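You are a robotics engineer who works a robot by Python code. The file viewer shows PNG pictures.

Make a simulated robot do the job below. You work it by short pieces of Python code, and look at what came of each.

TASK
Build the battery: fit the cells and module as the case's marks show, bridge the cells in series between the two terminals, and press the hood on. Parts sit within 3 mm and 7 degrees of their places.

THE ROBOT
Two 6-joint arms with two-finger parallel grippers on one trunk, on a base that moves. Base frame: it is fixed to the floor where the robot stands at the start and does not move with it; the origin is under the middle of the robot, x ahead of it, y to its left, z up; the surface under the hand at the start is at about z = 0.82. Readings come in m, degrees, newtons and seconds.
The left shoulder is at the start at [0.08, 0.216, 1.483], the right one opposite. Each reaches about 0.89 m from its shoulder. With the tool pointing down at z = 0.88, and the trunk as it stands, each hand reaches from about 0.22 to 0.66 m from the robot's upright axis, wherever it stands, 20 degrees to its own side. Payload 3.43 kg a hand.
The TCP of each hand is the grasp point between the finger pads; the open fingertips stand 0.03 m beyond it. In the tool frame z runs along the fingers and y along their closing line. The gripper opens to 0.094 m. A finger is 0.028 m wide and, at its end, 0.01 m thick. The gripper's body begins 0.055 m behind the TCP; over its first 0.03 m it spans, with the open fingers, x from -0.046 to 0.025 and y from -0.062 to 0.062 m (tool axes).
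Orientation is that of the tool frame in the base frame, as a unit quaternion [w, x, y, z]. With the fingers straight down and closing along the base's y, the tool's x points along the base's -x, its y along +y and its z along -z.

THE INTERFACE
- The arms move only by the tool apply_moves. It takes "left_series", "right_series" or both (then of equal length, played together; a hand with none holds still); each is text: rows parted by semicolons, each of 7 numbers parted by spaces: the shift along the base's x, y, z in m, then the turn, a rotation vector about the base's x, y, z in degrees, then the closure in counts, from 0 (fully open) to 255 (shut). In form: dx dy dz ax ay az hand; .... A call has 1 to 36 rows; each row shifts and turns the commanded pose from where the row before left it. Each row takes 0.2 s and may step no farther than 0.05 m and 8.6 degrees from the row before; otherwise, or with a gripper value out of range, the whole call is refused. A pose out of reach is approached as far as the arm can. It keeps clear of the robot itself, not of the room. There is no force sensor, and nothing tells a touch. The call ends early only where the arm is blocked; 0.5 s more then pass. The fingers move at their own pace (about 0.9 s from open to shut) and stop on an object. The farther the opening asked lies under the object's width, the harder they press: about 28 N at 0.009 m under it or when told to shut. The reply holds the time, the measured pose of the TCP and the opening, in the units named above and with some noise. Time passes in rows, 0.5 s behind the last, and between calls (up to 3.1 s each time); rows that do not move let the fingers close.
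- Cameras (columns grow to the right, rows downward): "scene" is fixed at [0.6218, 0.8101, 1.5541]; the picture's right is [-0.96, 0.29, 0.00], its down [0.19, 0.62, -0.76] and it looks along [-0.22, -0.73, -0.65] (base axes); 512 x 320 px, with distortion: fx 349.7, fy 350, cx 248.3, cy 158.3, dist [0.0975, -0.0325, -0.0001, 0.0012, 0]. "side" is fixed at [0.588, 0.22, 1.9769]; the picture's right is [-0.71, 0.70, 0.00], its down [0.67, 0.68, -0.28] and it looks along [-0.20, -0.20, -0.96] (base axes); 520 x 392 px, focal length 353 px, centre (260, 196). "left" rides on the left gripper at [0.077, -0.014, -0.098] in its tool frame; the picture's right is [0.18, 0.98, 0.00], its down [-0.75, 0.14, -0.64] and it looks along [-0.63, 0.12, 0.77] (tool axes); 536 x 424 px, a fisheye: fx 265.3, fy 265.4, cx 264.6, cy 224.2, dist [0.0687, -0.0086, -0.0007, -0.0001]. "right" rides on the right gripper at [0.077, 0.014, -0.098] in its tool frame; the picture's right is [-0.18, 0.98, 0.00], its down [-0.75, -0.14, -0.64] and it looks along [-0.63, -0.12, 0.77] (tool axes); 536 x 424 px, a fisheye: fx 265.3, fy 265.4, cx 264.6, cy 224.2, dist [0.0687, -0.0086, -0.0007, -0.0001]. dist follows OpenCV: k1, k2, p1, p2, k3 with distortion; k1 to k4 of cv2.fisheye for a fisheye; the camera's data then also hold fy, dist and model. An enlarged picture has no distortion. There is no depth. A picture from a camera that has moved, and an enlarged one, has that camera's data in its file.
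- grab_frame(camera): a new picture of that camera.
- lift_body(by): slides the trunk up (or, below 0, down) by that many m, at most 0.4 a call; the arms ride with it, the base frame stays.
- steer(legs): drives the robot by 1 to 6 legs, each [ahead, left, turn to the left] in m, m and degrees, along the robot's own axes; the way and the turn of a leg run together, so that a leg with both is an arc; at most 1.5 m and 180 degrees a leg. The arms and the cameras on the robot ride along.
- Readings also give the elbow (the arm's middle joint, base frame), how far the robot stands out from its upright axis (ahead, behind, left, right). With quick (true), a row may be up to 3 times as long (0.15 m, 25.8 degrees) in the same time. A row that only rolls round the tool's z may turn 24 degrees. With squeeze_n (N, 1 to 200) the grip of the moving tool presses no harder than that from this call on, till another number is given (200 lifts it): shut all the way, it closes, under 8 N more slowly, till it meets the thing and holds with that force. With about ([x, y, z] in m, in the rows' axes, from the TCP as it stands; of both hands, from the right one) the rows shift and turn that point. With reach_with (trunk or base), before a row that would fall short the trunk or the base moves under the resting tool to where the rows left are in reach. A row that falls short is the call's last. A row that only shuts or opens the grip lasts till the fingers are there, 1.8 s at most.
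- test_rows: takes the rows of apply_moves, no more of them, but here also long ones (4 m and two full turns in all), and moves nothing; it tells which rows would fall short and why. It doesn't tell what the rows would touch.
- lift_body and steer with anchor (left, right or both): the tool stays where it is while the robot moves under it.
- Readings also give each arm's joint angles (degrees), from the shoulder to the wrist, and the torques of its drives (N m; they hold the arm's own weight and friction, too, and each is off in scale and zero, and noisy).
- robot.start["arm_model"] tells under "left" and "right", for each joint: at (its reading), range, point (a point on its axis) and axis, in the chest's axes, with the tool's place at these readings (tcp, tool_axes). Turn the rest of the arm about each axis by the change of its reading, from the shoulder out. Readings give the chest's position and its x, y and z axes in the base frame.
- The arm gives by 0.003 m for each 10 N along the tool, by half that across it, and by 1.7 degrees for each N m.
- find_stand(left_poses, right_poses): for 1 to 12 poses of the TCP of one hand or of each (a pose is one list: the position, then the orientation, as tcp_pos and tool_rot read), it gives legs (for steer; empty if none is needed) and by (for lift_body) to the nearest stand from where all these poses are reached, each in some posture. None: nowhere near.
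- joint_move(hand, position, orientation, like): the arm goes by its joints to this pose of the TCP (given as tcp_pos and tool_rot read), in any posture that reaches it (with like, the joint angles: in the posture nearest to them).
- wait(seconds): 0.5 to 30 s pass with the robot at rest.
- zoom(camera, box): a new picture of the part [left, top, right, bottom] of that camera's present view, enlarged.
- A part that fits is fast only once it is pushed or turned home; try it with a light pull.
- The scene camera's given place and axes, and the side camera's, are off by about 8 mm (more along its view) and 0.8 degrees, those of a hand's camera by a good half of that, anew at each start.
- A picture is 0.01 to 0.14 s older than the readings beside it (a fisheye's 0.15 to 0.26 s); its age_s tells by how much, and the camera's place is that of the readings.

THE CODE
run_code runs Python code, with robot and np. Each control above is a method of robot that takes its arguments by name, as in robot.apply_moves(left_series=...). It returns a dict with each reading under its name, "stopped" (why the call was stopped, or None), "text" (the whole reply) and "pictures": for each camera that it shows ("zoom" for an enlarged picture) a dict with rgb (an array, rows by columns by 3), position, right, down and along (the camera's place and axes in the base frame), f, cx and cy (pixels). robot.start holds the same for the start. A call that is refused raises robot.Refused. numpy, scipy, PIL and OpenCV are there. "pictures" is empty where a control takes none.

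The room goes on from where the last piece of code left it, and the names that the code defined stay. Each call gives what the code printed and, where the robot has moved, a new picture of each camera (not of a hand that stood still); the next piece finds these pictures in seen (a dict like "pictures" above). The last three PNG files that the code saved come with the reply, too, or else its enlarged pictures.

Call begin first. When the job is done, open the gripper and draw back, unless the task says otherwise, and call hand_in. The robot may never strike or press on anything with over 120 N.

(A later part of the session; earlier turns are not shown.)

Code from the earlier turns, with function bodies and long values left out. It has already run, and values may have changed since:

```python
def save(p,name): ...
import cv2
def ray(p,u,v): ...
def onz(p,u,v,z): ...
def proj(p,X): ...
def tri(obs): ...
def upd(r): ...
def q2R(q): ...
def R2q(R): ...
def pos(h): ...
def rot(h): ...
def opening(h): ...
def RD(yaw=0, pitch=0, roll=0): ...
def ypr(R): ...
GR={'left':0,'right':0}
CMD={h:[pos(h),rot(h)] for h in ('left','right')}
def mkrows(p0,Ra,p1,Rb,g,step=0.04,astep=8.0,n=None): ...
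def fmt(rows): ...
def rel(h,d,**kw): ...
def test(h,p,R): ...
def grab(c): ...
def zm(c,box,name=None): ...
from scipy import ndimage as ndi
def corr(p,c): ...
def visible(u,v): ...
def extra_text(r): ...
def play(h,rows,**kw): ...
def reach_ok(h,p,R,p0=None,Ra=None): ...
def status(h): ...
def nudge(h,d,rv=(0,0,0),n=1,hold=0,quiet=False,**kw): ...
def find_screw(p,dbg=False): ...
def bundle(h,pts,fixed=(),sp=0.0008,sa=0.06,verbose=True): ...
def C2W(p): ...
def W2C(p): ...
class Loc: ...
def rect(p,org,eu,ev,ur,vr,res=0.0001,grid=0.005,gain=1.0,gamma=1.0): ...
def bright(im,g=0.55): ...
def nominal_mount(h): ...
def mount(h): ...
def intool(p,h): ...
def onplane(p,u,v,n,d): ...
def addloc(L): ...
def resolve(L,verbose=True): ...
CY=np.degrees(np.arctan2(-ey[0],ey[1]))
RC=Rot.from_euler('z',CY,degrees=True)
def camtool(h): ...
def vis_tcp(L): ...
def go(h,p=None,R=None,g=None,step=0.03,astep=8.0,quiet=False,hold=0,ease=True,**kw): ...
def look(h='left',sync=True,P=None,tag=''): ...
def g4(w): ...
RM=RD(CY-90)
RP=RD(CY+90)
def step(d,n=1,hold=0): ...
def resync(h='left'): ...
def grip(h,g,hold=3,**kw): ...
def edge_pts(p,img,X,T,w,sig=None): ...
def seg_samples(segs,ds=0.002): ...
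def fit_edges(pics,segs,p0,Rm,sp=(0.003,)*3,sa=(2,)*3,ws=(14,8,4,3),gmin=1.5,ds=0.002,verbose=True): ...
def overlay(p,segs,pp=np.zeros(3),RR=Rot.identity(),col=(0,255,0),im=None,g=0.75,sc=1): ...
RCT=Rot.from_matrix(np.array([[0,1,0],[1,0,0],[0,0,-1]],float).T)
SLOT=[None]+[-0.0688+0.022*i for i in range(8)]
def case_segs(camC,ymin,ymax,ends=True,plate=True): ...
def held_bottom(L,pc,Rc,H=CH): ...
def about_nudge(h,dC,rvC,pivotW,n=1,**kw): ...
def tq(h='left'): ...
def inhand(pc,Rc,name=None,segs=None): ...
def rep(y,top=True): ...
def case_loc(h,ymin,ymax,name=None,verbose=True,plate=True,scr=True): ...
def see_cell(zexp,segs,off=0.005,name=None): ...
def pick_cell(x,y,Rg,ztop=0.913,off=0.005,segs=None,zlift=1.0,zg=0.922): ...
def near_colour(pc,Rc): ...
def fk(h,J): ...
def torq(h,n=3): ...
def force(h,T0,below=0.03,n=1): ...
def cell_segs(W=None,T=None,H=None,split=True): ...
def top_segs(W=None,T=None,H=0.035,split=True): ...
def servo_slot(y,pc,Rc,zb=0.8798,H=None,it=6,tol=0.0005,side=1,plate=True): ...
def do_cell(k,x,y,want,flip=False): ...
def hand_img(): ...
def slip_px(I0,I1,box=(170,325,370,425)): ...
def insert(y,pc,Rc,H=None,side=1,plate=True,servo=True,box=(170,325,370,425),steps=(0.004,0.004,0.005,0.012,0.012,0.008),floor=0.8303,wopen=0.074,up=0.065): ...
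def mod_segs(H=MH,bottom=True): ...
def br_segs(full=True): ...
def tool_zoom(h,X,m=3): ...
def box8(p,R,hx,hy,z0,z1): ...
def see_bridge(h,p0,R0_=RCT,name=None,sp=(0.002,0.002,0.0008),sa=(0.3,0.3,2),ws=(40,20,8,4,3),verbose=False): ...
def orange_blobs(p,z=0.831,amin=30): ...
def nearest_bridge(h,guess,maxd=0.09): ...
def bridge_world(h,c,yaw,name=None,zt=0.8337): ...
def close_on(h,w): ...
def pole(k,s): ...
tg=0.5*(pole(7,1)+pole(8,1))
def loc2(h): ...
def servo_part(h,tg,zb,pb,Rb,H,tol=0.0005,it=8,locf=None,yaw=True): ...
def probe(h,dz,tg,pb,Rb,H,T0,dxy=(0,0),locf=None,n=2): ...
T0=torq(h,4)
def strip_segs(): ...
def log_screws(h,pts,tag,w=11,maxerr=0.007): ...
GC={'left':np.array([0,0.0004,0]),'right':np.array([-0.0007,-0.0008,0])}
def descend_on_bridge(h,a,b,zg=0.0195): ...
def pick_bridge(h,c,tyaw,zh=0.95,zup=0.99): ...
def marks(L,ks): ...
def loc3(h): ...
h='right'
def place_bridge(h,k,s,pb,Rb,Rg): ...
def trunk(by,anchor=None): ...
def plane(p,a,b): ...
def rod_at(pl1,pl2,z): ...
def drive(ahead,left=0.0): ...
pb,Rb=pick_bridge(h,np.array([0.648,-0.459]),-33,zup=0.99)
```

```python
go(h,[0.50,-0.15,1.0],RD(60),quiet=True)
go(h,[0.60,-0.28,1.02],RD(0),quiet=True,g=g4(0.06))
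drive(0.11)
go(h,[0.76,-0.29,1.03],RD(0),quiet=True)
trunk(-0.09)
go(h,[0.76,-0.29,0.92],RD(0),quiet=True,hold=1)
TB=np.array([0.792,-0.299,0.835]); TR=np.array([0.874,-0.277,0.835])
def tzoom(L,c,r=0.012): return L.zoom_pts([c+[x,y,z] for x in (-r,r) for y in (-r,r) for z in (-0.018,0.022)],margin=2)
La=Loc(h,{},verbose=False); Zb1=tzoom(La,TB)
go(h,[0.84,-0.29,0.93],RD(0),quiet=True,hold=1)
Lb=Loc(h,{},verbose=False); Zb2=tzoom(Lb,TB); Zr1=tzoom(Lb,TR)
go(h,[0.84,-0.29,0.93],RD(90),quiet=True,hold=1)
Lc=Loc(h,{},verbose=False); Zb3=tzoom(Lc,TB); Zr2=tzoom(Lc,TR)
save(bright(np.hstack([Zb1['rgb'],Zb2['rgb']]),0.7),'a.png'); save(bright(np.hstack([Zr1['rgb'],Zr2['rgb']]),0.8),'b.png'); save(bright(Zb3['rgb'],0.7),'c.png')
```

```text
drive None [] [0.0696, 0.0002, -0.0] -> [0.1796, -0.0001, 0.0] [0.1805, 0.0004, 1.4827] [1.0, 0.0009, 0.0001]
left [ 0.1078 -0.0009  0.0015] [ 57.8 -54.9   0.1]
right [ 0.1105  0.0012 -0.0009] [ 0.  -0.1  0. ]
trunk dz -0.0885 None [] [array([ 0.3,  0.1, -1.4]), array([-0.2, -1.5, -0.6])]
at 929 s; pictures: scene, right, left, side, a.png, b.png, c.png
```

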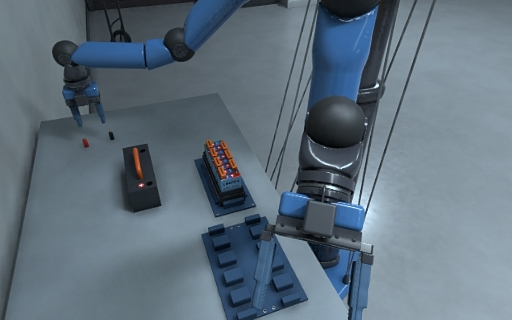

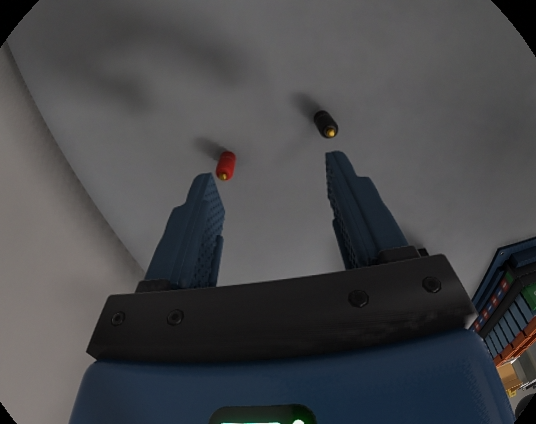

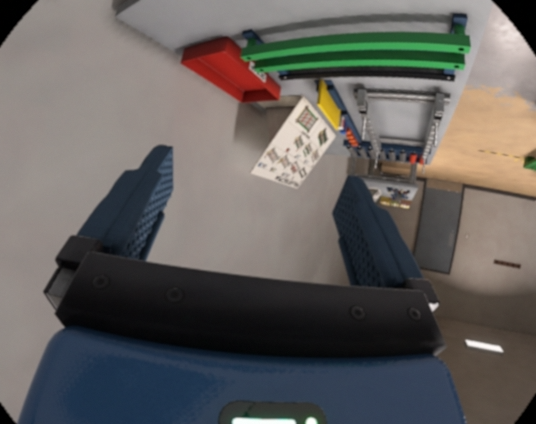

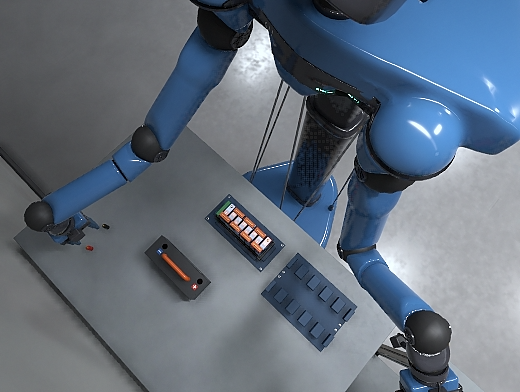

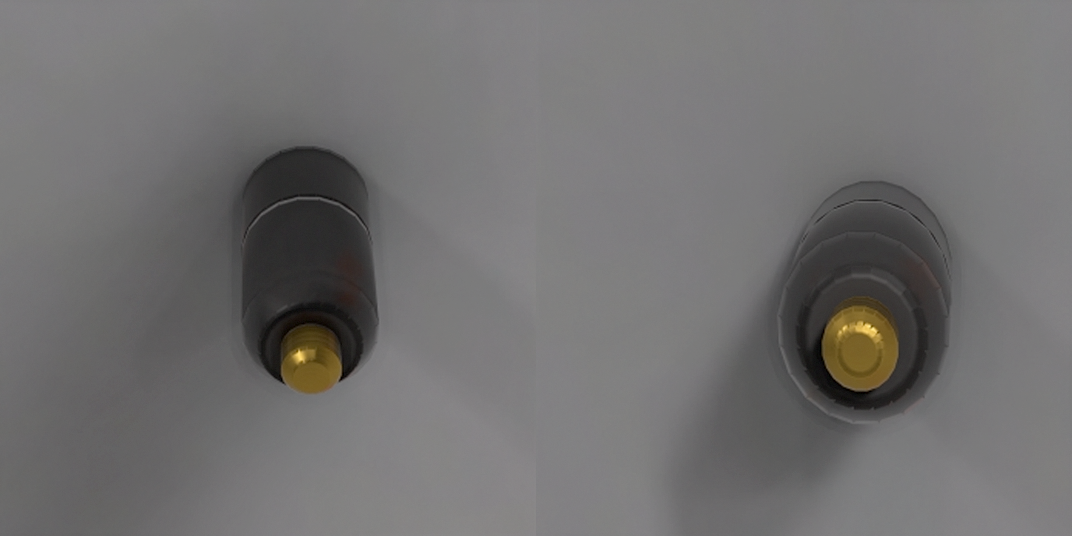

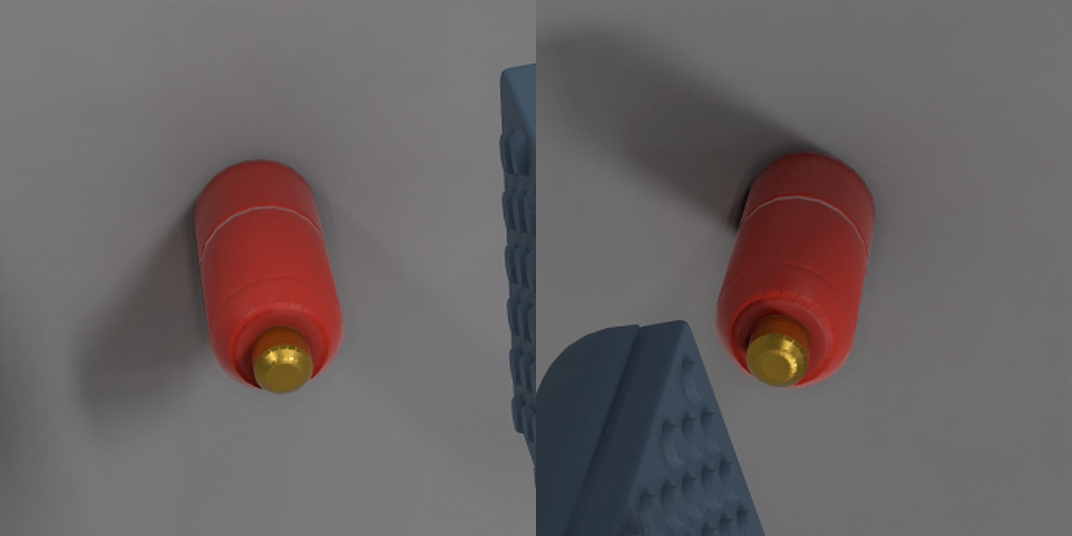

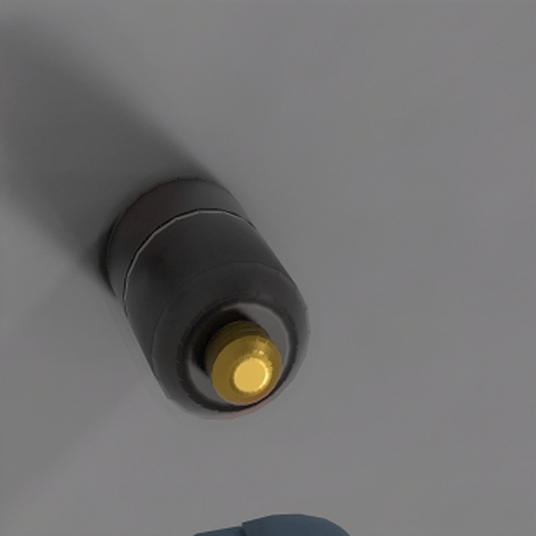

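```python
Xb,e=tri([(Zb1,311,372),(Zb2,323,354),(Zb3,250,375)]); print(Xb,e)
Xr,e=tri([(Zr1,283,376),(Zr2,239,366)]); print(Xr,e)
def circ(c,r,n=24): 
    t=np.linspace(0,2*np.pi,n+1); return np.stack([c[0]+r*np.cos(t),c[1]+r*np.sin(t),np.full(n+1,c[2])],1)
def draw(p,curves,g=0.7):
    im=bright(p['rgb'],g).copy()
    for X in curves:
        for q in proj(p,X): cv2.circle(im,tuple(np.round(q*16).astype(int)),12,(0,255,0),-1,cv2.LINE_AA,4)
    return im
ims=[]
for Z_,X in ((Zb1,Xb),(Zb3,Xb),(Zr1,Xr),(Zr2,Xr)):
    ims.append(draw(Z_,[circ([X[0],X[1],0.82],0.007),circ([X[0],X[1],0.83],0.007),circ([X[0],X[1],X[2]-0.0015],0.003)]))
save(np.vstack([np.hstack(ims[:2]),np.hstack(ims[2:])]),'a.png')
```

```text
[ 0.7955 -0.2958  0.8538] [array([-2.6,  3.9]), array([ 6.5, -5.8]), array([-0.4, -3.5])]
[ 0.8771 -0.2764  0.8549] [array([2.9, 3.3]), array([ 2.6, -3.8])]
at 929 s; pictures: a.png
```

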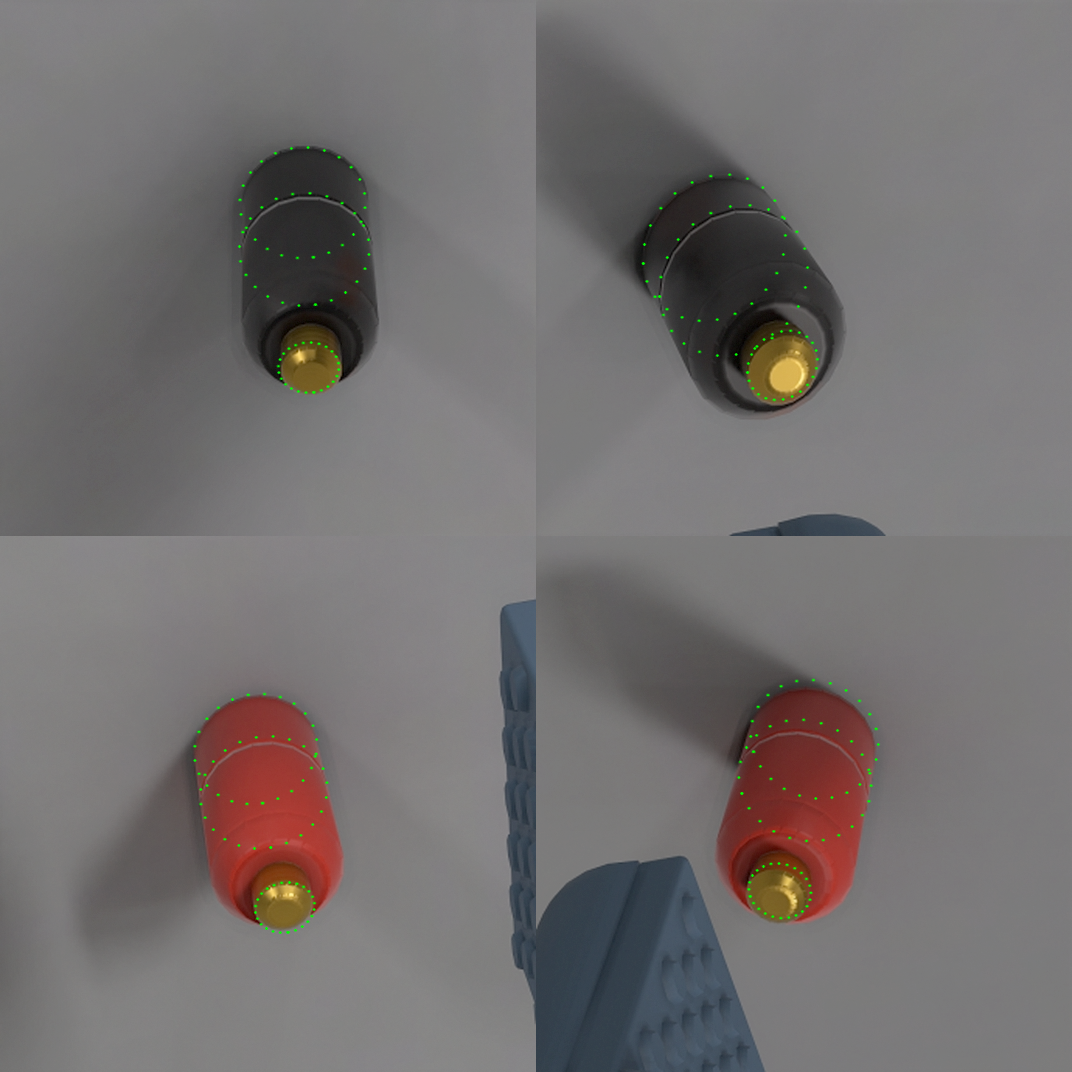

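```python
TH,TRAD=0.034,0.0069
def term_segs(p,R,cam,stud=True,sides=True):
    c=R.inv().apply(cam-p); a0=np.arctan2(c[1],c[0]); dist=np.hypot(c[0],c[1])
    pt=lambda r,a,z:(r*np.cos(a0+a),r*np.sin(a0+a),z)
    s=[]; A=np.radians(np.arange(-60,61,20))
    for a,b in zip(A[:-1],A[1:]): s.append((pt(TRAD,a,-TH+0.0002),pt(TRAD,b,-TH+0.0002)))
    if sides:
        t=np.arccos(TRAD/dist)
        for sg in (-1,1): s.append((pt(TRAD,sg*t,-TH+0.002),pt(TRAD,sg*t,-0.011)))
    if stud:
        A=np.radians(np.arange(90,271,30))
        for a,b in zip(A[:-1],A[1:]): s.append((pt(0.00305,a,-0.0014),pt(0.00305,b,-0.0014)))
    return s
def see_term(h,p0,name=None,sp=(0.002,0.002,0.0006),sa=(0.1,0.1,0.01),ws=(30,14,6,3),verbose=False,R0_=RCT,**kw):
    p0=np.array(p0,float); Z=tool_zoom(h,box8(p0,R0_,0.010,0.010,-TH,0))
    sg=term_segs(p0,R0_,Z['position'],**kw)
    a,b=fit_edges(Z,sg,p0,R0_,sp=sp,sa=sa,ws=ws,ds=0.001,verbose=verbose)
    if name: save(overlay(Z,sg,a,b,g=0.65),name)
    return a,b,Z
def stud_guess(h,X):
    """brass stud by colour, on the plane of its top"""
    L=Loc(h,{},verbose=False); Z=L.zoom_pts([X+[x,y,0] for x in (-0.015,0.015) for y in (-0.015,0.015)],margin=2)
    im=cv2.GaussianBlur(Z['rgb'],(0,0),2).astype(float); m=(im[...,0]>1.8*im[...,2])&(im[...,1]>0.62*im[...,0])&(im[...,0]>45)
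    lab,n=ndi.label(ndi.binary_fill_holes(m)); assert n>0,'no stud'
    k=np.argmax(ndi.sum(m,lab,range(1,n+1)))+1; v,u=ndi.center_of_mass(lab==k)
    w=onz(Z,u,v,0.8525); p,R=vis_tcp(L); w[2]=0.854
    return w,R.inv().apply(w-p)
def over_term(h,X,yaw,off=0.005,zg=0.002):
    R=RD(yaw); tgt=lambda X,z: np.array([X[0],X[1],z])+R.apply([off,0,0])-R.apply(GC[h])
    go(h,tgt(X,0.925),R,g=g4(0.040),quiet=True,hold=1)
    w,a=stud_guess(h,X); print(' stud',w,'moved %.1f'%(1000*np.linalg.norm((w-X)[:2])))
    go(h,tgt(w,0.895),R,step=0.01,quiet=True,hold=1)
    w,a=stud_guess(h,w); a,b,Z=see_term(h,a,'a.png',ws=(14,6,3)); print(' in tool',np.round(a*1000,1))
    for zt in (0.016,zg):
        e=a-GC[h]-np.array([-off,0,zt]); d=CMD[h][1].apply(e)
        nudge(h,d,n=max(1,int(np.ceil(np.linalg.norm(d)/0.007))),hold=1,quiet=True)
        w,a=stud_guess(h,w); a,b,Z=see_term(h,a,'a.png',ws=(14,6,3),verbose=True); print(' in tool',np.round(a*1000,1),'tcp z',pos(h)[2])
    return a
a=over_term(h,Xb,90)
```

```text
stud [ 0.7957 -0.2966  0.854 ] moved 0.8
 in tool [-7.  -2.1 36.8]
  seg res px [-0.7, 0.8, 0.7, 0.5, 0.0, 0.3, 0.0, -0.0, 0.3, 0.4, 0.7, 0.5, -0.3, -0.4]
 in tool [-6.  -0.  21.3] tcp z 0.873
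  seg res px [0.0, 0.5, 0.5, 0.2, -0.0, -0.0, 0.2, -0.0, 0.0, 0.8, 0.3, 0.1, -0.2, -0.2]
 in tool [-4.2 -1.  -1.5] tcp z 0.8517
at 935 s; pictures: scene, right, side, a.png
```

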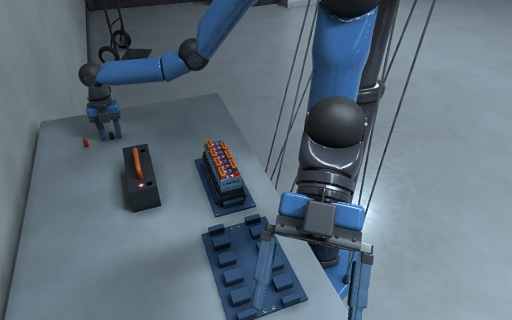

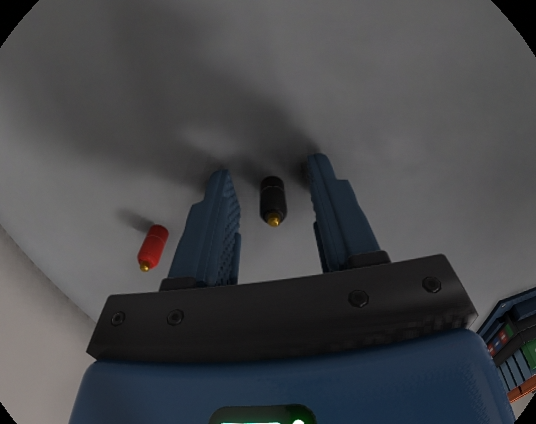

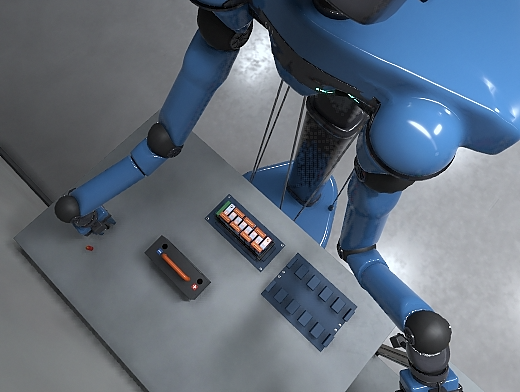

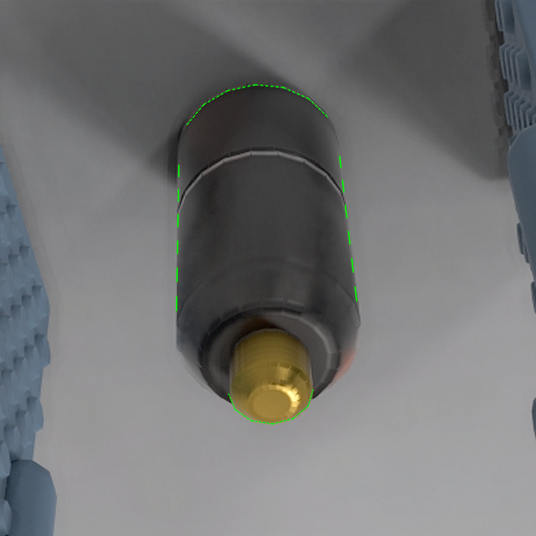

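```python
nudge(h,CMD[h][1].apply([0.001,0,-0.003]),hold=1,quiet=True)
w,a=stud_guess(h,Xb); a,b,Z=see_term(h,a,'a.png',ws=(14,6,3)); print(a*1000,pos(h))
close_on(h,0.014)
rel(h,[0,0,0.025],step=0.008,quiet=True,hold=1)
pt,Rt,Z=see_term(h,[a[0],GC[h][1],a[2]],'b.png',sp=(0.001,0.0005,0.0004),sa=(0.5,0.3,0.01),ws=(10,5,3),verbose=True,sides=False); print(pt*1000,(RCT.inv()*Rt).as_rotvec(degrees=True))
```

```text
[-5.1529 -1.564   0.0989] [ 0.7942 -0.3024  0.8558]
 opening 0.0132
  seg res px [-0.0, -0.0, 0.2, 0.2, -1.2, 0.3, 0.2, 0.3, 0.2, 0.0, -1.3, 1.1]
[-5.6416 -0.7906 -0.0257] [-0.0244  0.1592  0.    ]
at 940 s; pictures: scene, right, side, a.png, b.png
```

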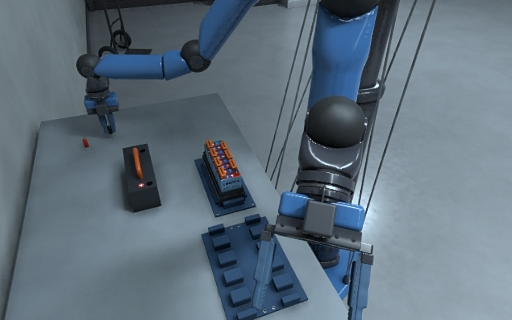

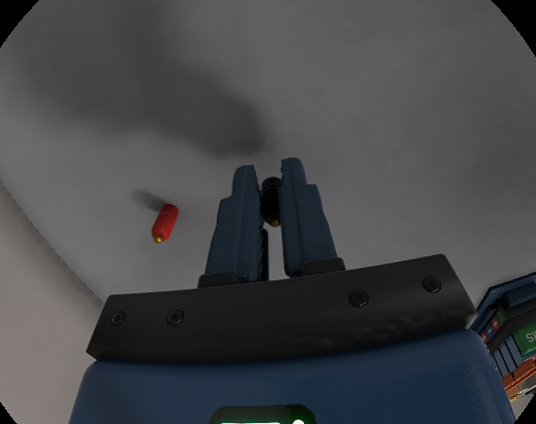

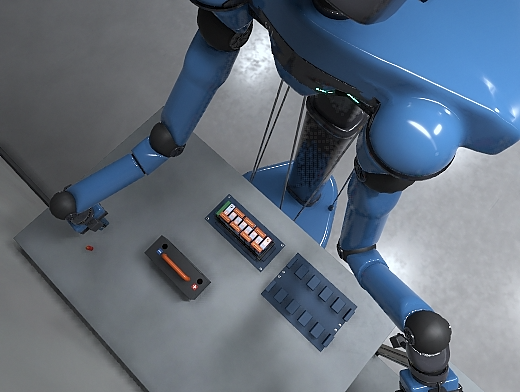

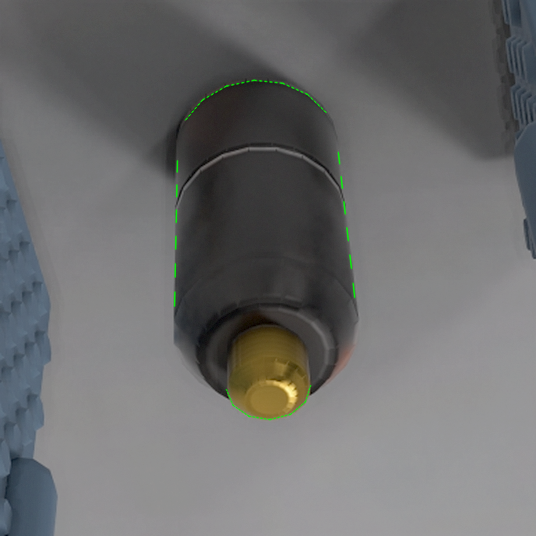

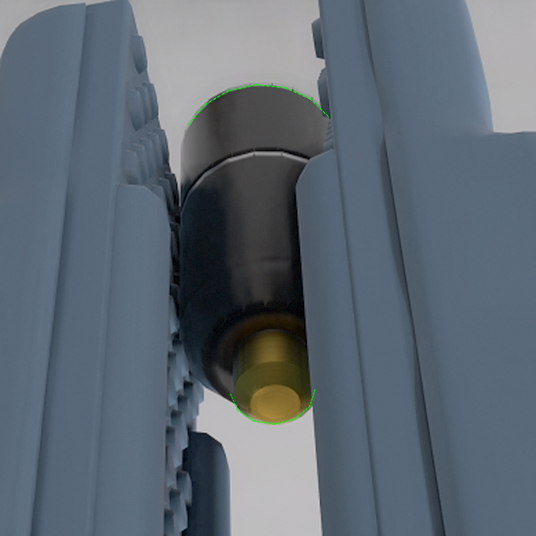

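```python
def place_term(h,k,pt,Rt,Rg,zapp=0.985):
    tg=pole(k,-1); offw=Rg.apply(pt+Rt.apply([0,0,-TH])); tc=lambda z: np.array([*(C2W([tg[0],tg[1],0])-offw)[:2],z])
    go(h,tc(zapp),Rg,quiet=True)
    go(h,tc(0.972),Rg,step=0.008,hold=1,quiet=True)
    p2,R2,Z=see_term(h,pt,'b.png',sp=(0.001,0.0005,0.0002),sa=(0.5,0.3,0.01),ws=(10,5,3),sides=False,R0_=Rt); print(' shift in hand',np.round((p2-pt)*1000,1),np.round((Rt.inv()*R2).as_rotvec(degrees=True),1))
    L=servo_part(h,tg,0.9305,pt,Rt,TH,tol=0.0006,locf=loc3,yaw=False); assert L is not None and len(L.obs)>=2
    print('  using',[o[0] for o in L.obs])
    T0=torq(h,4); dxy=np.zeros(2); globals().update(T0=T0,tg=tg)
    for i in range(12):
        L,b,F=probe(h,-0.002,tg,pt,Rt,TH,T0,dxy=dxy,locf=loc3)
        e=tg-b[:2]; dxy=np.where(np.abs(e)>0.0006,e*0.5,0) if b[2]>0.926 else np.clip(-0.0002*F[:2]*(np.abs(F[:2])>1.5),-0.001,0.001)
        if F[2]<(-8 if b[2]<0.922 else -4.5): break
    p2,R2,Z=see_term(h,pt,'a.png',sp=(0.001,0.0005,0.0002),sa=(1,0.3,0.01),ws=(10,5,3),sides=False,R0_=Rt)
    return L,b,F
rel(h,[0,0,0.03],quiet=True)
trunk(0.089)
go(h,[0.58,-0.2,0.99],RP,quiet=True)
drive(-0.05)
L,b,F=place_term(h,1,pt,Rt,RP)
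```

```text
trunk dz 0.0864 None [] [array([0.4, 0.9, 0.7]), array([-1.1, -1.8,  0.8])]
drive None [] [0.1797, -0.0001, -0.1] -> [0.1314, 0.0002, 0.0] [0.133, 0.0002, 1.4818] [1.0, 0.0009, -0.0014]
left [-0.0479 -0.0015 -0.0011] [ 57.8 -54.9   0.1]
right [-0.0487  0.0006 -0.0011] [92.8 -0.1  0.1]
 shift in hand [ 0.  -0.1  0. ] [-0.1 -0.1 -0. ]
  bottom err mm [-1.8  0.8  6.1] tilt [-0.01 -0.25  0.  ] 2
  bottom err mm [-0.8 -0.   2.3] tilt [ 0.03 -0.19  0.  ] 2
  bottom err mm [ 0.8 -0.2 -0.8] tilt [-0.02 -0.29  0.  ] 2
  bottom err mm [ 0.2 -0.3 -0. ] tilt [ 0.1  -0.11  0.  ] 2
  using ['c1', 'c4']
  dz -2.0 bottom [  0.1  -0.2 929.6] [ 0.  -0.3  0. ] lag 1.1 F [-0.1 -0.3  0.1] 2
  dz -2.0 bottom [ -0.7   0.4 927. ] [-0.  -0.4 -0. ] lag 0.5 F [-0.5 -0.3 -0. ] 2
  dz -2.0 bottom [ -0.3   0.4 926. ] [ 0.  -0.3  0.1] lag 1.5 F [-0.2  0.2 -0.7] 2
  dz -2.0 bottom [ -0.    0.3 923.4] [ 0.1 -0.2  0.1] lag 0.9 F [-0.2 -0.1  0.4] 2
  dz -2.0 bottom [  0.1   0.4 920.9] [ 0.  -0.2  0.1] lag 0.4 F [-0.2 -0.2  0.4] 2
  dz -2.0 bottom [  0.3   0.6 918.9] [-0.  -0.2  0.1] lag 0.4 F [-0.1 -0.3  0.7] 2
  dz -2.0 bottom [ -0.3  -0.2 918. ] [ 0.1 -0.4  0. ] lag 1.5 F [ 0.4 -1.  -4.6] 2
  dz -2.0 bottom [ -0.3  -0.4 918. ] [ 0.1 -0.4  0. ] lag 3.5 F [ 0.6 -0.7 -8.1] 2
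at 963 s; pictures: scene, right, left, side, b.png, a.png
```

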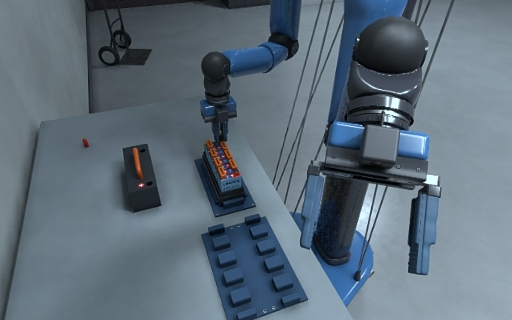

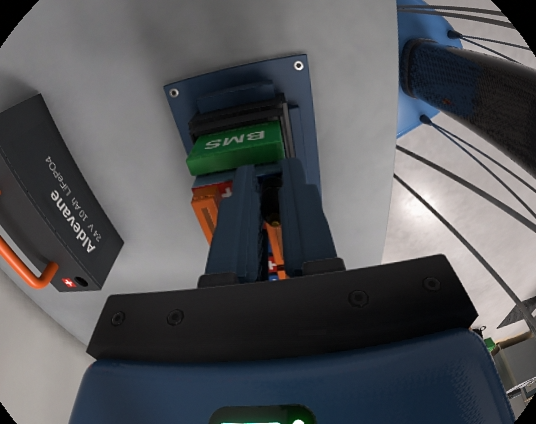

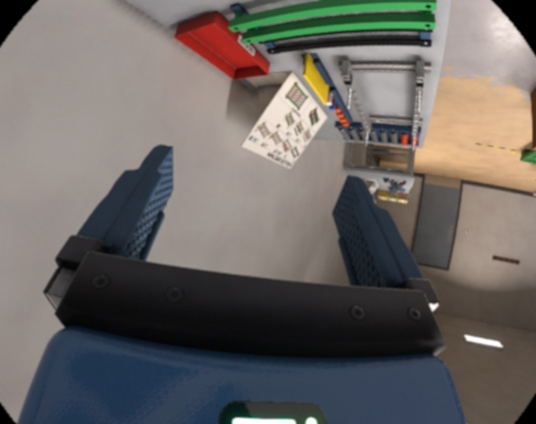

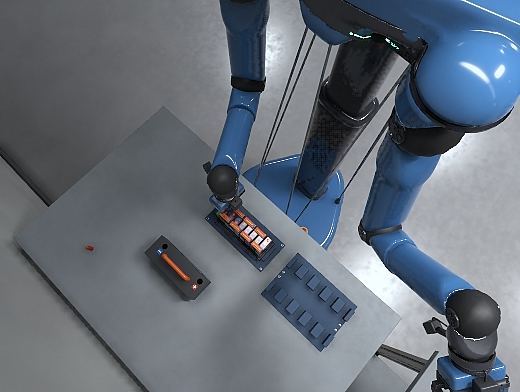

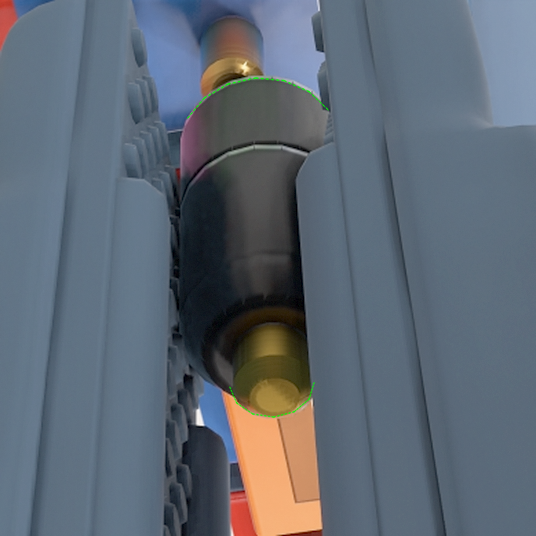

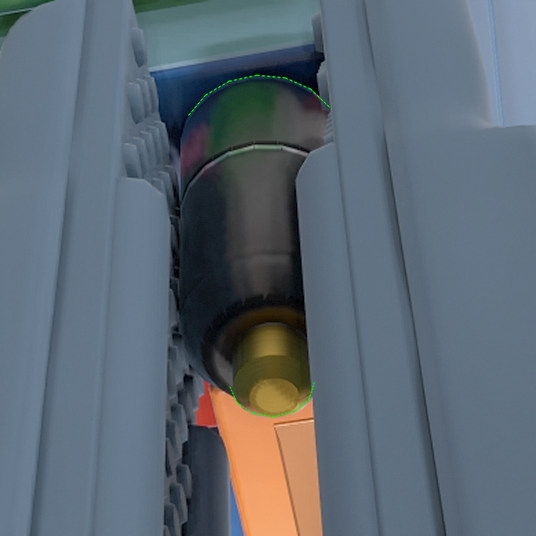

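```python
for dz in (-0.003,-0.002,0.005,0.003,0.002,0.002,0.001):
    L,b,F=probe(h,dz,tg,pt,Rt,TH,T0,locf=loc3)
    if dz>0 and (F[2]>4 or b[2]>0.9205): break
def finish_term(h,b,pt,Rt):
    for i in range(6):
        e=tg-b[:2]
        L,b,F=probe(h,-0.0015,tg,pt,Rt,TH,T0,locf=loc3,dxy=np.where(np.abs(e)>0.0004,e*0.5,0) if b[2]>0.919 else (0,0))
        if F[2]<-6: break
    nudge(h,[0,0,-F[2]*0.00035-0.0005],quiet=True)
    GR[h]=g4(0.026); play(h,[[0]*6+[GR[h]]]*3)
    L=loc3(h); CMD[h]=[L.p,L.R]
    rel(h,[0,0,0.046],step=0.01,quiet=True,hold=1)
    L=loc3(h); Z=L.zoom_pts([C2W([x,tg[1]+y,z]) for x in (-0.03,0.03) for y in (-0.015,0.015) for z in (0.915,0.955)],margin=3)
    top=C2W([tg[0],tg[1],0.952]); save(overlay(Z,term_segs(top,RC,L.C),top,RC),'c.png')
finish_term(h,b,pt,Rt)
```

```text
dz -3.0 bottom [ -0.4   0.2 917.9] [ 0.2 -0.5  0.1] lag 6.4 F [  1.    1.1 -14.5] 2
  dz -2.0 bottom [ -0.1   0.4 917.5] [ 0.3 -0.5  0.1] lag 8.0 F [  1.2   1.1 -19.1] 2
  dz 5.0 bottom [  0.1   0.7 917.5] [ 0.3 -0.3  0.1] lag 3.0 F [-0.9  0.  -7.5] 2
  dz 3.0 bottom [ -0.    0.2 917.6] [ 0.  -0.3  0. ] lag 0.2 F [-1.  -0.5  0.2] 2
  dz 2.0 bottom [ -0.3  -0.1 918.4] [ 0.  -0.3  0.1] lag -1.1 F [-2.  -0.2  1.1] 2
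  dz 2.0 bottom [ -0.1  -0.5 921.1] [ 0.1 -0.1  0. ] lag -0.4 F [-0.4  0.   0.5] 2
  dz -1.5 bottom [ -0.1   0.1 920.6] [-0.  -0.2  0.1] lag 0.6 F [-0.1 -0.   0.2] 2
  dz -1.5 bottom [ -0.2   0.7 918.8] [ 0.1 -0.3  0.1] lag 0.3 F [-1.7 -0.4 -0.8] 2
  dz -1.5 bottom [ -0.3   0.4 917.6] [ 0.1 -0.3  0.1] lag 0.6 F [-0.1 -0.1 -3.7] 2
  dz -1.5 bottom [ -0.4   0.6 917.5] [ 0.1 -0.3  0.1] lag 2.1 F [ 0.   0.4 -6.7] 2
at 977 s; pictures: scene, right, side, c.png
```

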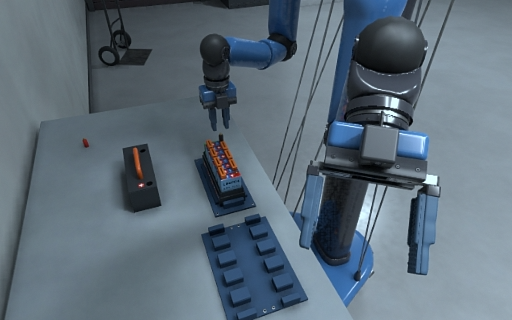

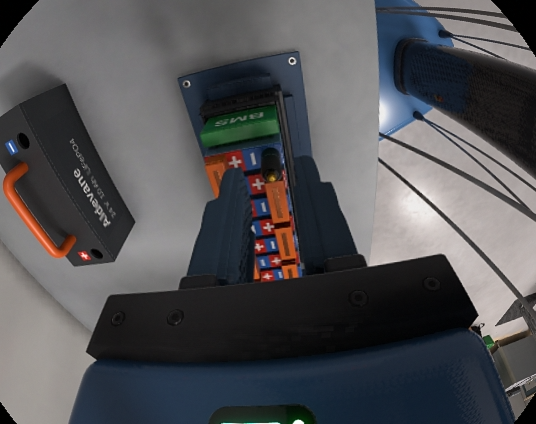

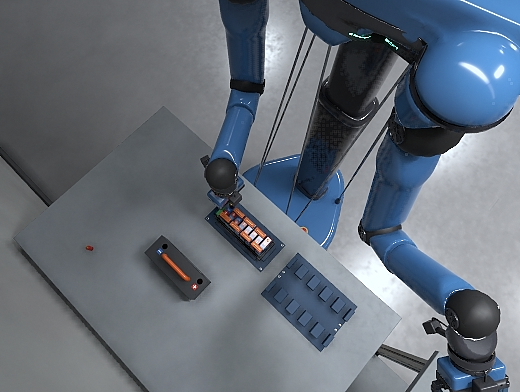

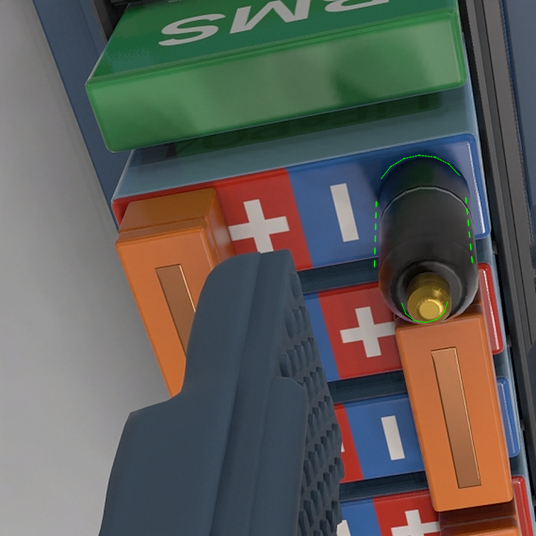

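```python
go(h,[0.50,-0.15,1.0],RD(60),quiet=True)
go(h,[0.66,-0.27,1.03],RD(0),quiet=True)
drive(0.05)
go(h,[0.83,-0.276,1.09],RD(0),quiet=True)
trunk(-0.16)
test(h,[0.873,-0.276,0.85],RD(0))
a=over_term(h,Xr,0,zg=0.003)
```

```text
drive None [] [0.1313, 0.0002, 0.0] -> [0.1826, 0.0007, 0.1] [0.18, 0.0006, 1.4811] [1.0, 0.001, 0.0003]
left [0.0492 0.0007 0.0007] [ 57.9 -54.9  -0.2]
right [ 0.0493 -0.0005  0.    ] [ 0.2 -0.1 -0. ]
trunk dz -0.1588 None [] [array([ 0.9,  0.5, -0.1]), array([0.6, 0.8, 0.1])]
every row is in reach
 stud [ 0.8785 -0.2765  0.854 ] moved 1.4
 in tool [-0.4 -3.5 37.7]
  seg res px [0.4, -0.1, 0.1, -0.1, -0.4, 0.1, 0.0, -0.2, 0.3, 0.3, -0.3, -0.1, 0.2, 0.2]
 in tool [-6.8  0.2 15.4] tcp z 0.8721
  seg res px [0.4, 0.2, 0.2, 0.2, -0.4, 0.1, -0.1, 0.0, 0.8, 0.3, 0.0, 0.0, 0.0, 0.3]
 in tool [-5.2 -0.8  5.7] tcp z 0.8582
at 995 s; pictures: scene, right, left, side, a.png
```

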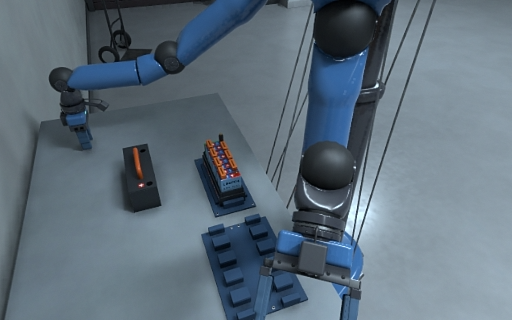

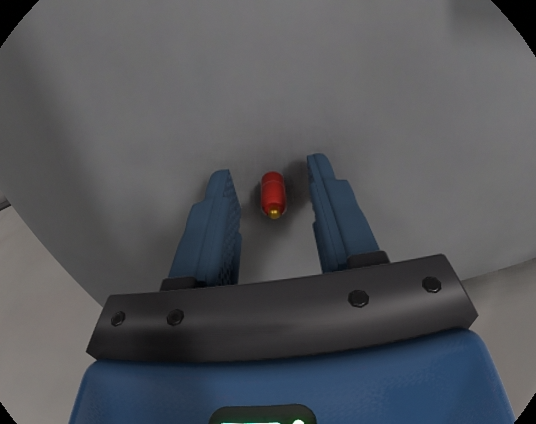

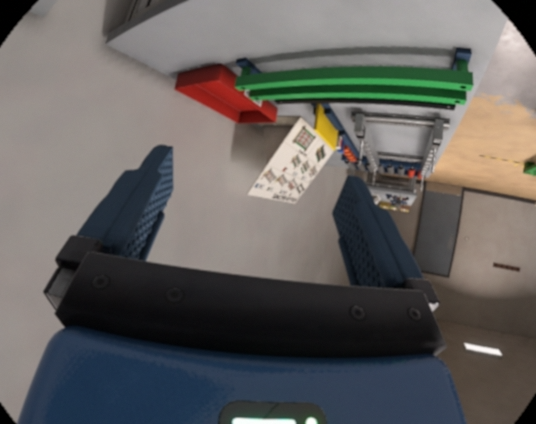

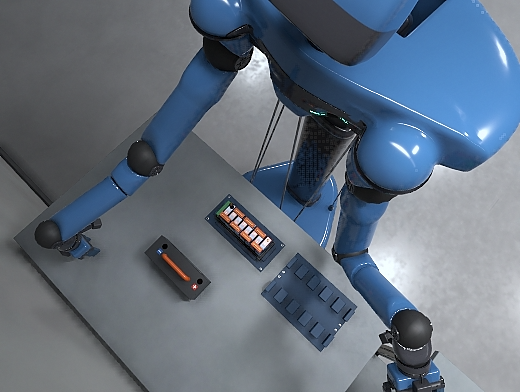

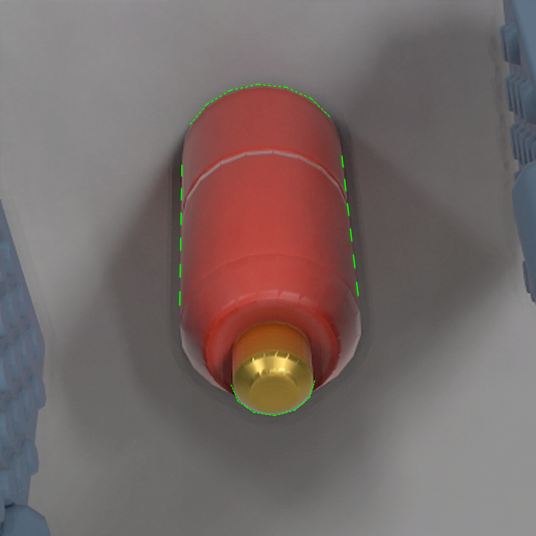

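```python
nudge(h,[0,0,-0.003],hold=1,quiet=True)
w,a=stud_guess(h,Xr); a,b,Z=see_term(h,a,'a.png',ws=(14,6,3)); print(a*1000,pos(h))
close_on(h,0.014); assert 0.012<opening(h)<0.015
rel(h,[0,0,0.025],step=0.008,quiet=True,hold=1)
pt,Rt,Z=see_term(h,[a[0],GC[h][1],a[2]],'b.png',sp=(0.001,0.0005,0.0004),sa=(0.5,0.3,0.01),ws=(10,5,3),verbose=True,sides=False); print(pt*1000,(RCT.inv()*Rt).as_rotvec(degrees=True))
trunk(0.159)
go(h,[0.72,-0.25,1.03],RD(-30),quiet=True)
drive(-0.15)
go(h,C2W([0.06,-0.05,1.02]),RM,quiet=True)
go(h,C2W([0.04,0.09,1.01]),RM,quiet=True)
L,b,F=place_term(h,8,pt,Rt,RM,zapp=0.995)
```

```text
[-5.5853 -0.9564  1.2897] [ 0.8706 -0.2753  0.8566]
 opening 0.013
  seg res px [0.3, -0.3, -0.1, 0.1, 0.3, 0.1, 0.1, 0.0, -0.3, -0.1, -0.2, -0.0]
[-5.8663 -0.92    0.7382] [ 0.2713 -0.3231  0.    ]
trunk dz 0.1581 None [] [array([ 1.4,  0.5, -1.1]), array([ 2.1,  0.1, -0.8])]
drive None [] [0.1827, 0.0007, 0.1] -> [0.0321, -0.0005, 0.3] [0.0325, -0.0001, 1.4801] [1.0, 0.0068, -0.0006]
left [-0.1522  0.0025 -0.001 ] [ 58.1 -54.9   0. ]
right [-0.1468  0.0026 -0.0005] [-29.7   0.    0.1]
 shift in hand [-0.  0. -0.] [ 0.5  0.2 -0. ]
  bottom err mm [-1.4  0.9  7.1] tilt [ 0.34 -0.32  0.  ] 2
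  bottom err mm [-0.2  0.   0.5] tilt [-0.28 -0.17  0.  ] 2
  using ['c2', 'c3']
  dz -2.0 bottom [ -0.7  -1.  928.3] [-0.2 -0.2 -0.1] lag -0.7 F [ 0.3 -0.1  0.1] 2
  dz -2.0 bottom [ -0.5  -0.9 927.6] [-0.2 -0.2 -0.2] lag 0.6 F [ 0.2 -0.  -0.2] 2
  dz -2.0 bottom [  0.4   0.2 925.4] [-0.2 -0.  -0.2] lag 0.4 F [ 0.3  0.  -0.5] 2
  dz -2.0 bottom [  0.5   0.7 924.6] [-0.3 -0.1 -0.2] lag 1.6 F [ 1.   0.5 -0.5] 2
  dz -2.0 bottom [  0.6   1.3 922.8] [-0.2 -0.1 -0.1] lag 1.8 F [ 0.9  0.5 -0.5] 2
  dz -2.0 bottom [  0.7   1.1 920.7] [-0.2  0.  -0.2] lag 1.7 F [ 2.6  0.1 -1.2] 2
  dz -2.0 bottom [  0.7   1.1 919.4] [-0.2 -0.  -0.2] lag 2.4 F [ 1.   0.7 -2. ] 2
  dz -2.0 bottom [  0.6   0.5 917.5] [-0.1 -0.3 -0.2] lag 2.5 F [ 0.5  0.5 -4.9] 2
  dz -2.0 bottom [  0.5   1.  917.4] [-0.2 -0.3 -0.2] lag 4.4 F [ 1.4  1.4 -9.4] 2
at 1027 s; pictures: scene, right, left, side, b.png, a.png
```

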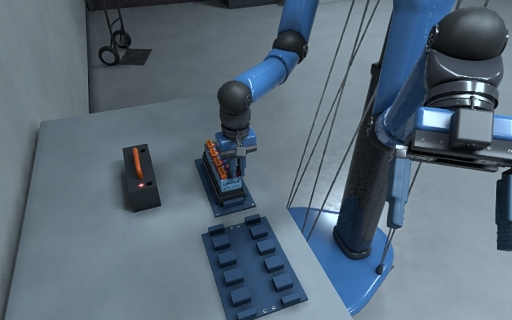

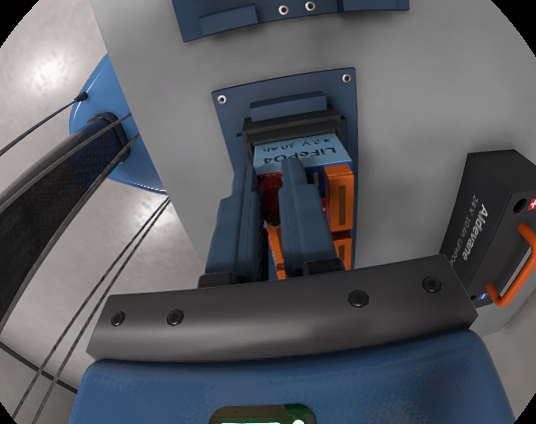

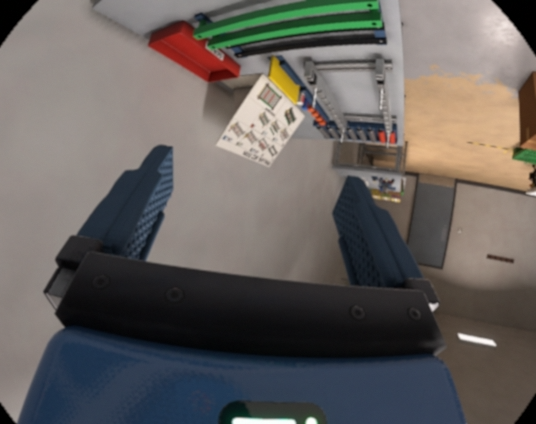

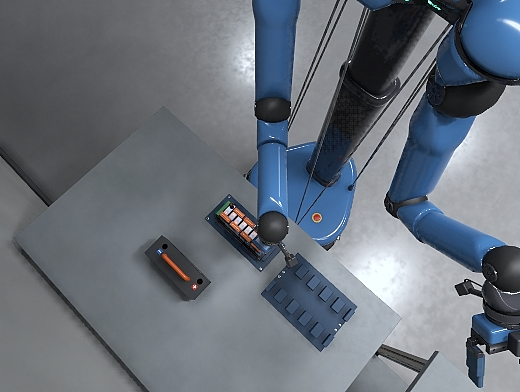

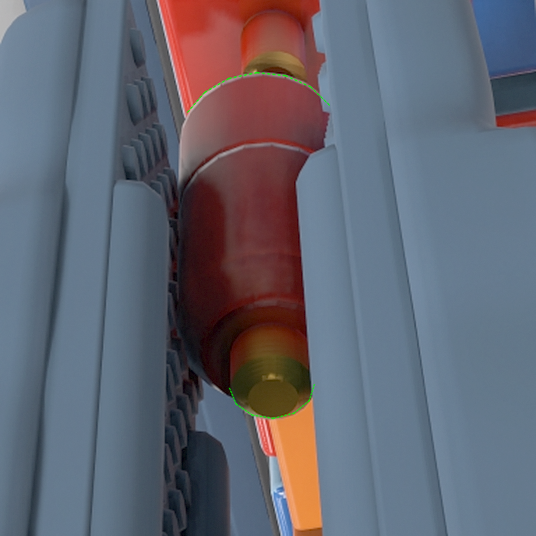

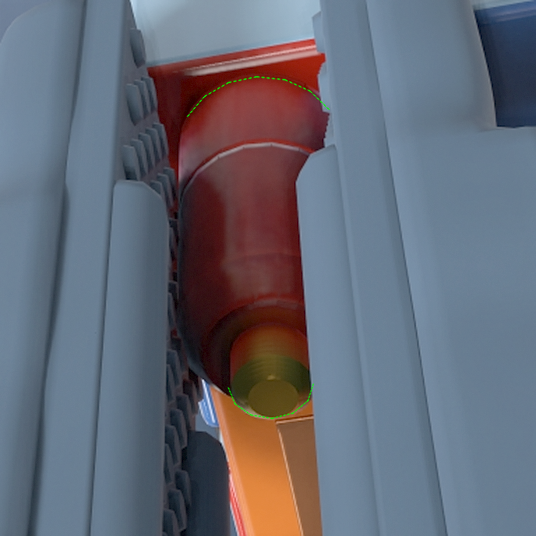

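```python
nudge(h,RC.apply([-0.0003,-0.0003,-F[2]*0.00035-0.0005]),quiet=True)
GR[h]=g4(0.026); play(h,[[0]*6+[GR[h]]]*3)
L=loc3(h); CMD[h]=[L.p,L.R]
rel(h,[0,0,0.06],step=0.01,quiet=True)
go(h,C2W([0.05,0.0,1.03]),RD(CY),g=0,hold=1,quiet=True)
SV=[]
for p in ([0.055,-0.055,1.03],[0.055,0.04,1.03],[-0.01,0.04,1.015],[-0.01,-0.055,1.015]):
    go(h,C2W(p),RD(CY),hold=1,quiet=True); L=look(h)
    yr=(-0.098,0.005) if p[1]<0 else (-0.005,0.098)
    Z=L.zoom_pts([C2W([x,y,z]) for x in (-0.03,0.03) for y in yr for z in (0.918,0.95)],margin=3); SV.append((L,Z))
save(np.vstack([np.hstack([SV[0][1]['rgb'],SV[1][1]['rgb']]),np.hstack([SV[3][1]['rgb'],SV[2][1]['rgb']])]),'a.png')
for k,s in [(1,1),(2,-1),(3,1),(4,-1),(5,1),(6,-1),(7,1)]:
    t=0.5*(pole(k,s)+pole(k+1,s)); Zs_=[SV[0][1],SV[3][1]] if t[1]<0 else [SV[1][1],SV[2][1]]
    pw,Rw=fit_edges(Zs_,[strip_segs()]*2,C2W([t[0],t[1],0.932]),RC,sp=(0.002,0.002,0.002),sa=(1,0.05,2),ws=(7,4,3),ds=0.001,verbose=False)
    print(k,s,np.round((W2C(pw)-[s*0.019,0.5*(SLOT[k]+SLOT[k+1]),0])*1000,1),np.round((RC.inv()*Rw).as_rotvec(degrees=True),1))
```

```text
vis ['c1', 'c4', 'r1', 'r2'] case mm [  54.7  -53.3 1029.7] vs cmd [-0.3  1.7 -0.3] deg [0.16 0.1  0.17]
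 vis ['c1', 'c3', 'r1', 'r2'] case mm [  54.4   37.9 1030.8] vs cmd [-0.6 -2.1  0.8] deg [-0.17 -0.01  0.14]
 vis ['c1', 'c2', 'c3', 'r1', 'r2'] case mm [  -9.6   39.7 1015.5] vs cmd [ 0.4 -0.3  0.5] deg [-0.16 -0.17  0.14]
 vis ['c1', 'c2', 'c4', 'r1'] case mm [  -9.9  -53.3 1013.9] vs cmd [ 0.1  1.7 -1.1] deg [-0.08 -0.01 -0.29]
1 1 [ -0.4  -0.4 932. ] [-0.   0.  -0.5]
2 -1 [ -0.5  -0.6 933.1] [-0.1  0.  -0.1]
3 1 [ -0.5  -0.7 933. ] [0.1 0.  0.2]
4 -1 [ -0.1  -1.2 931.4] [0.1 0.  0.5]
5 1 [  0.2  -0.9 931.1] [-0.1  0.   0. ]
6 -1 [  0.6   0.6 932.2] [-0.   0.   0.1]
7 1 [  0.1  -0.2 932.1] [ 0.1  0.  -0.4]
at 1043 s; pictures: scene, right, side, a.png
```

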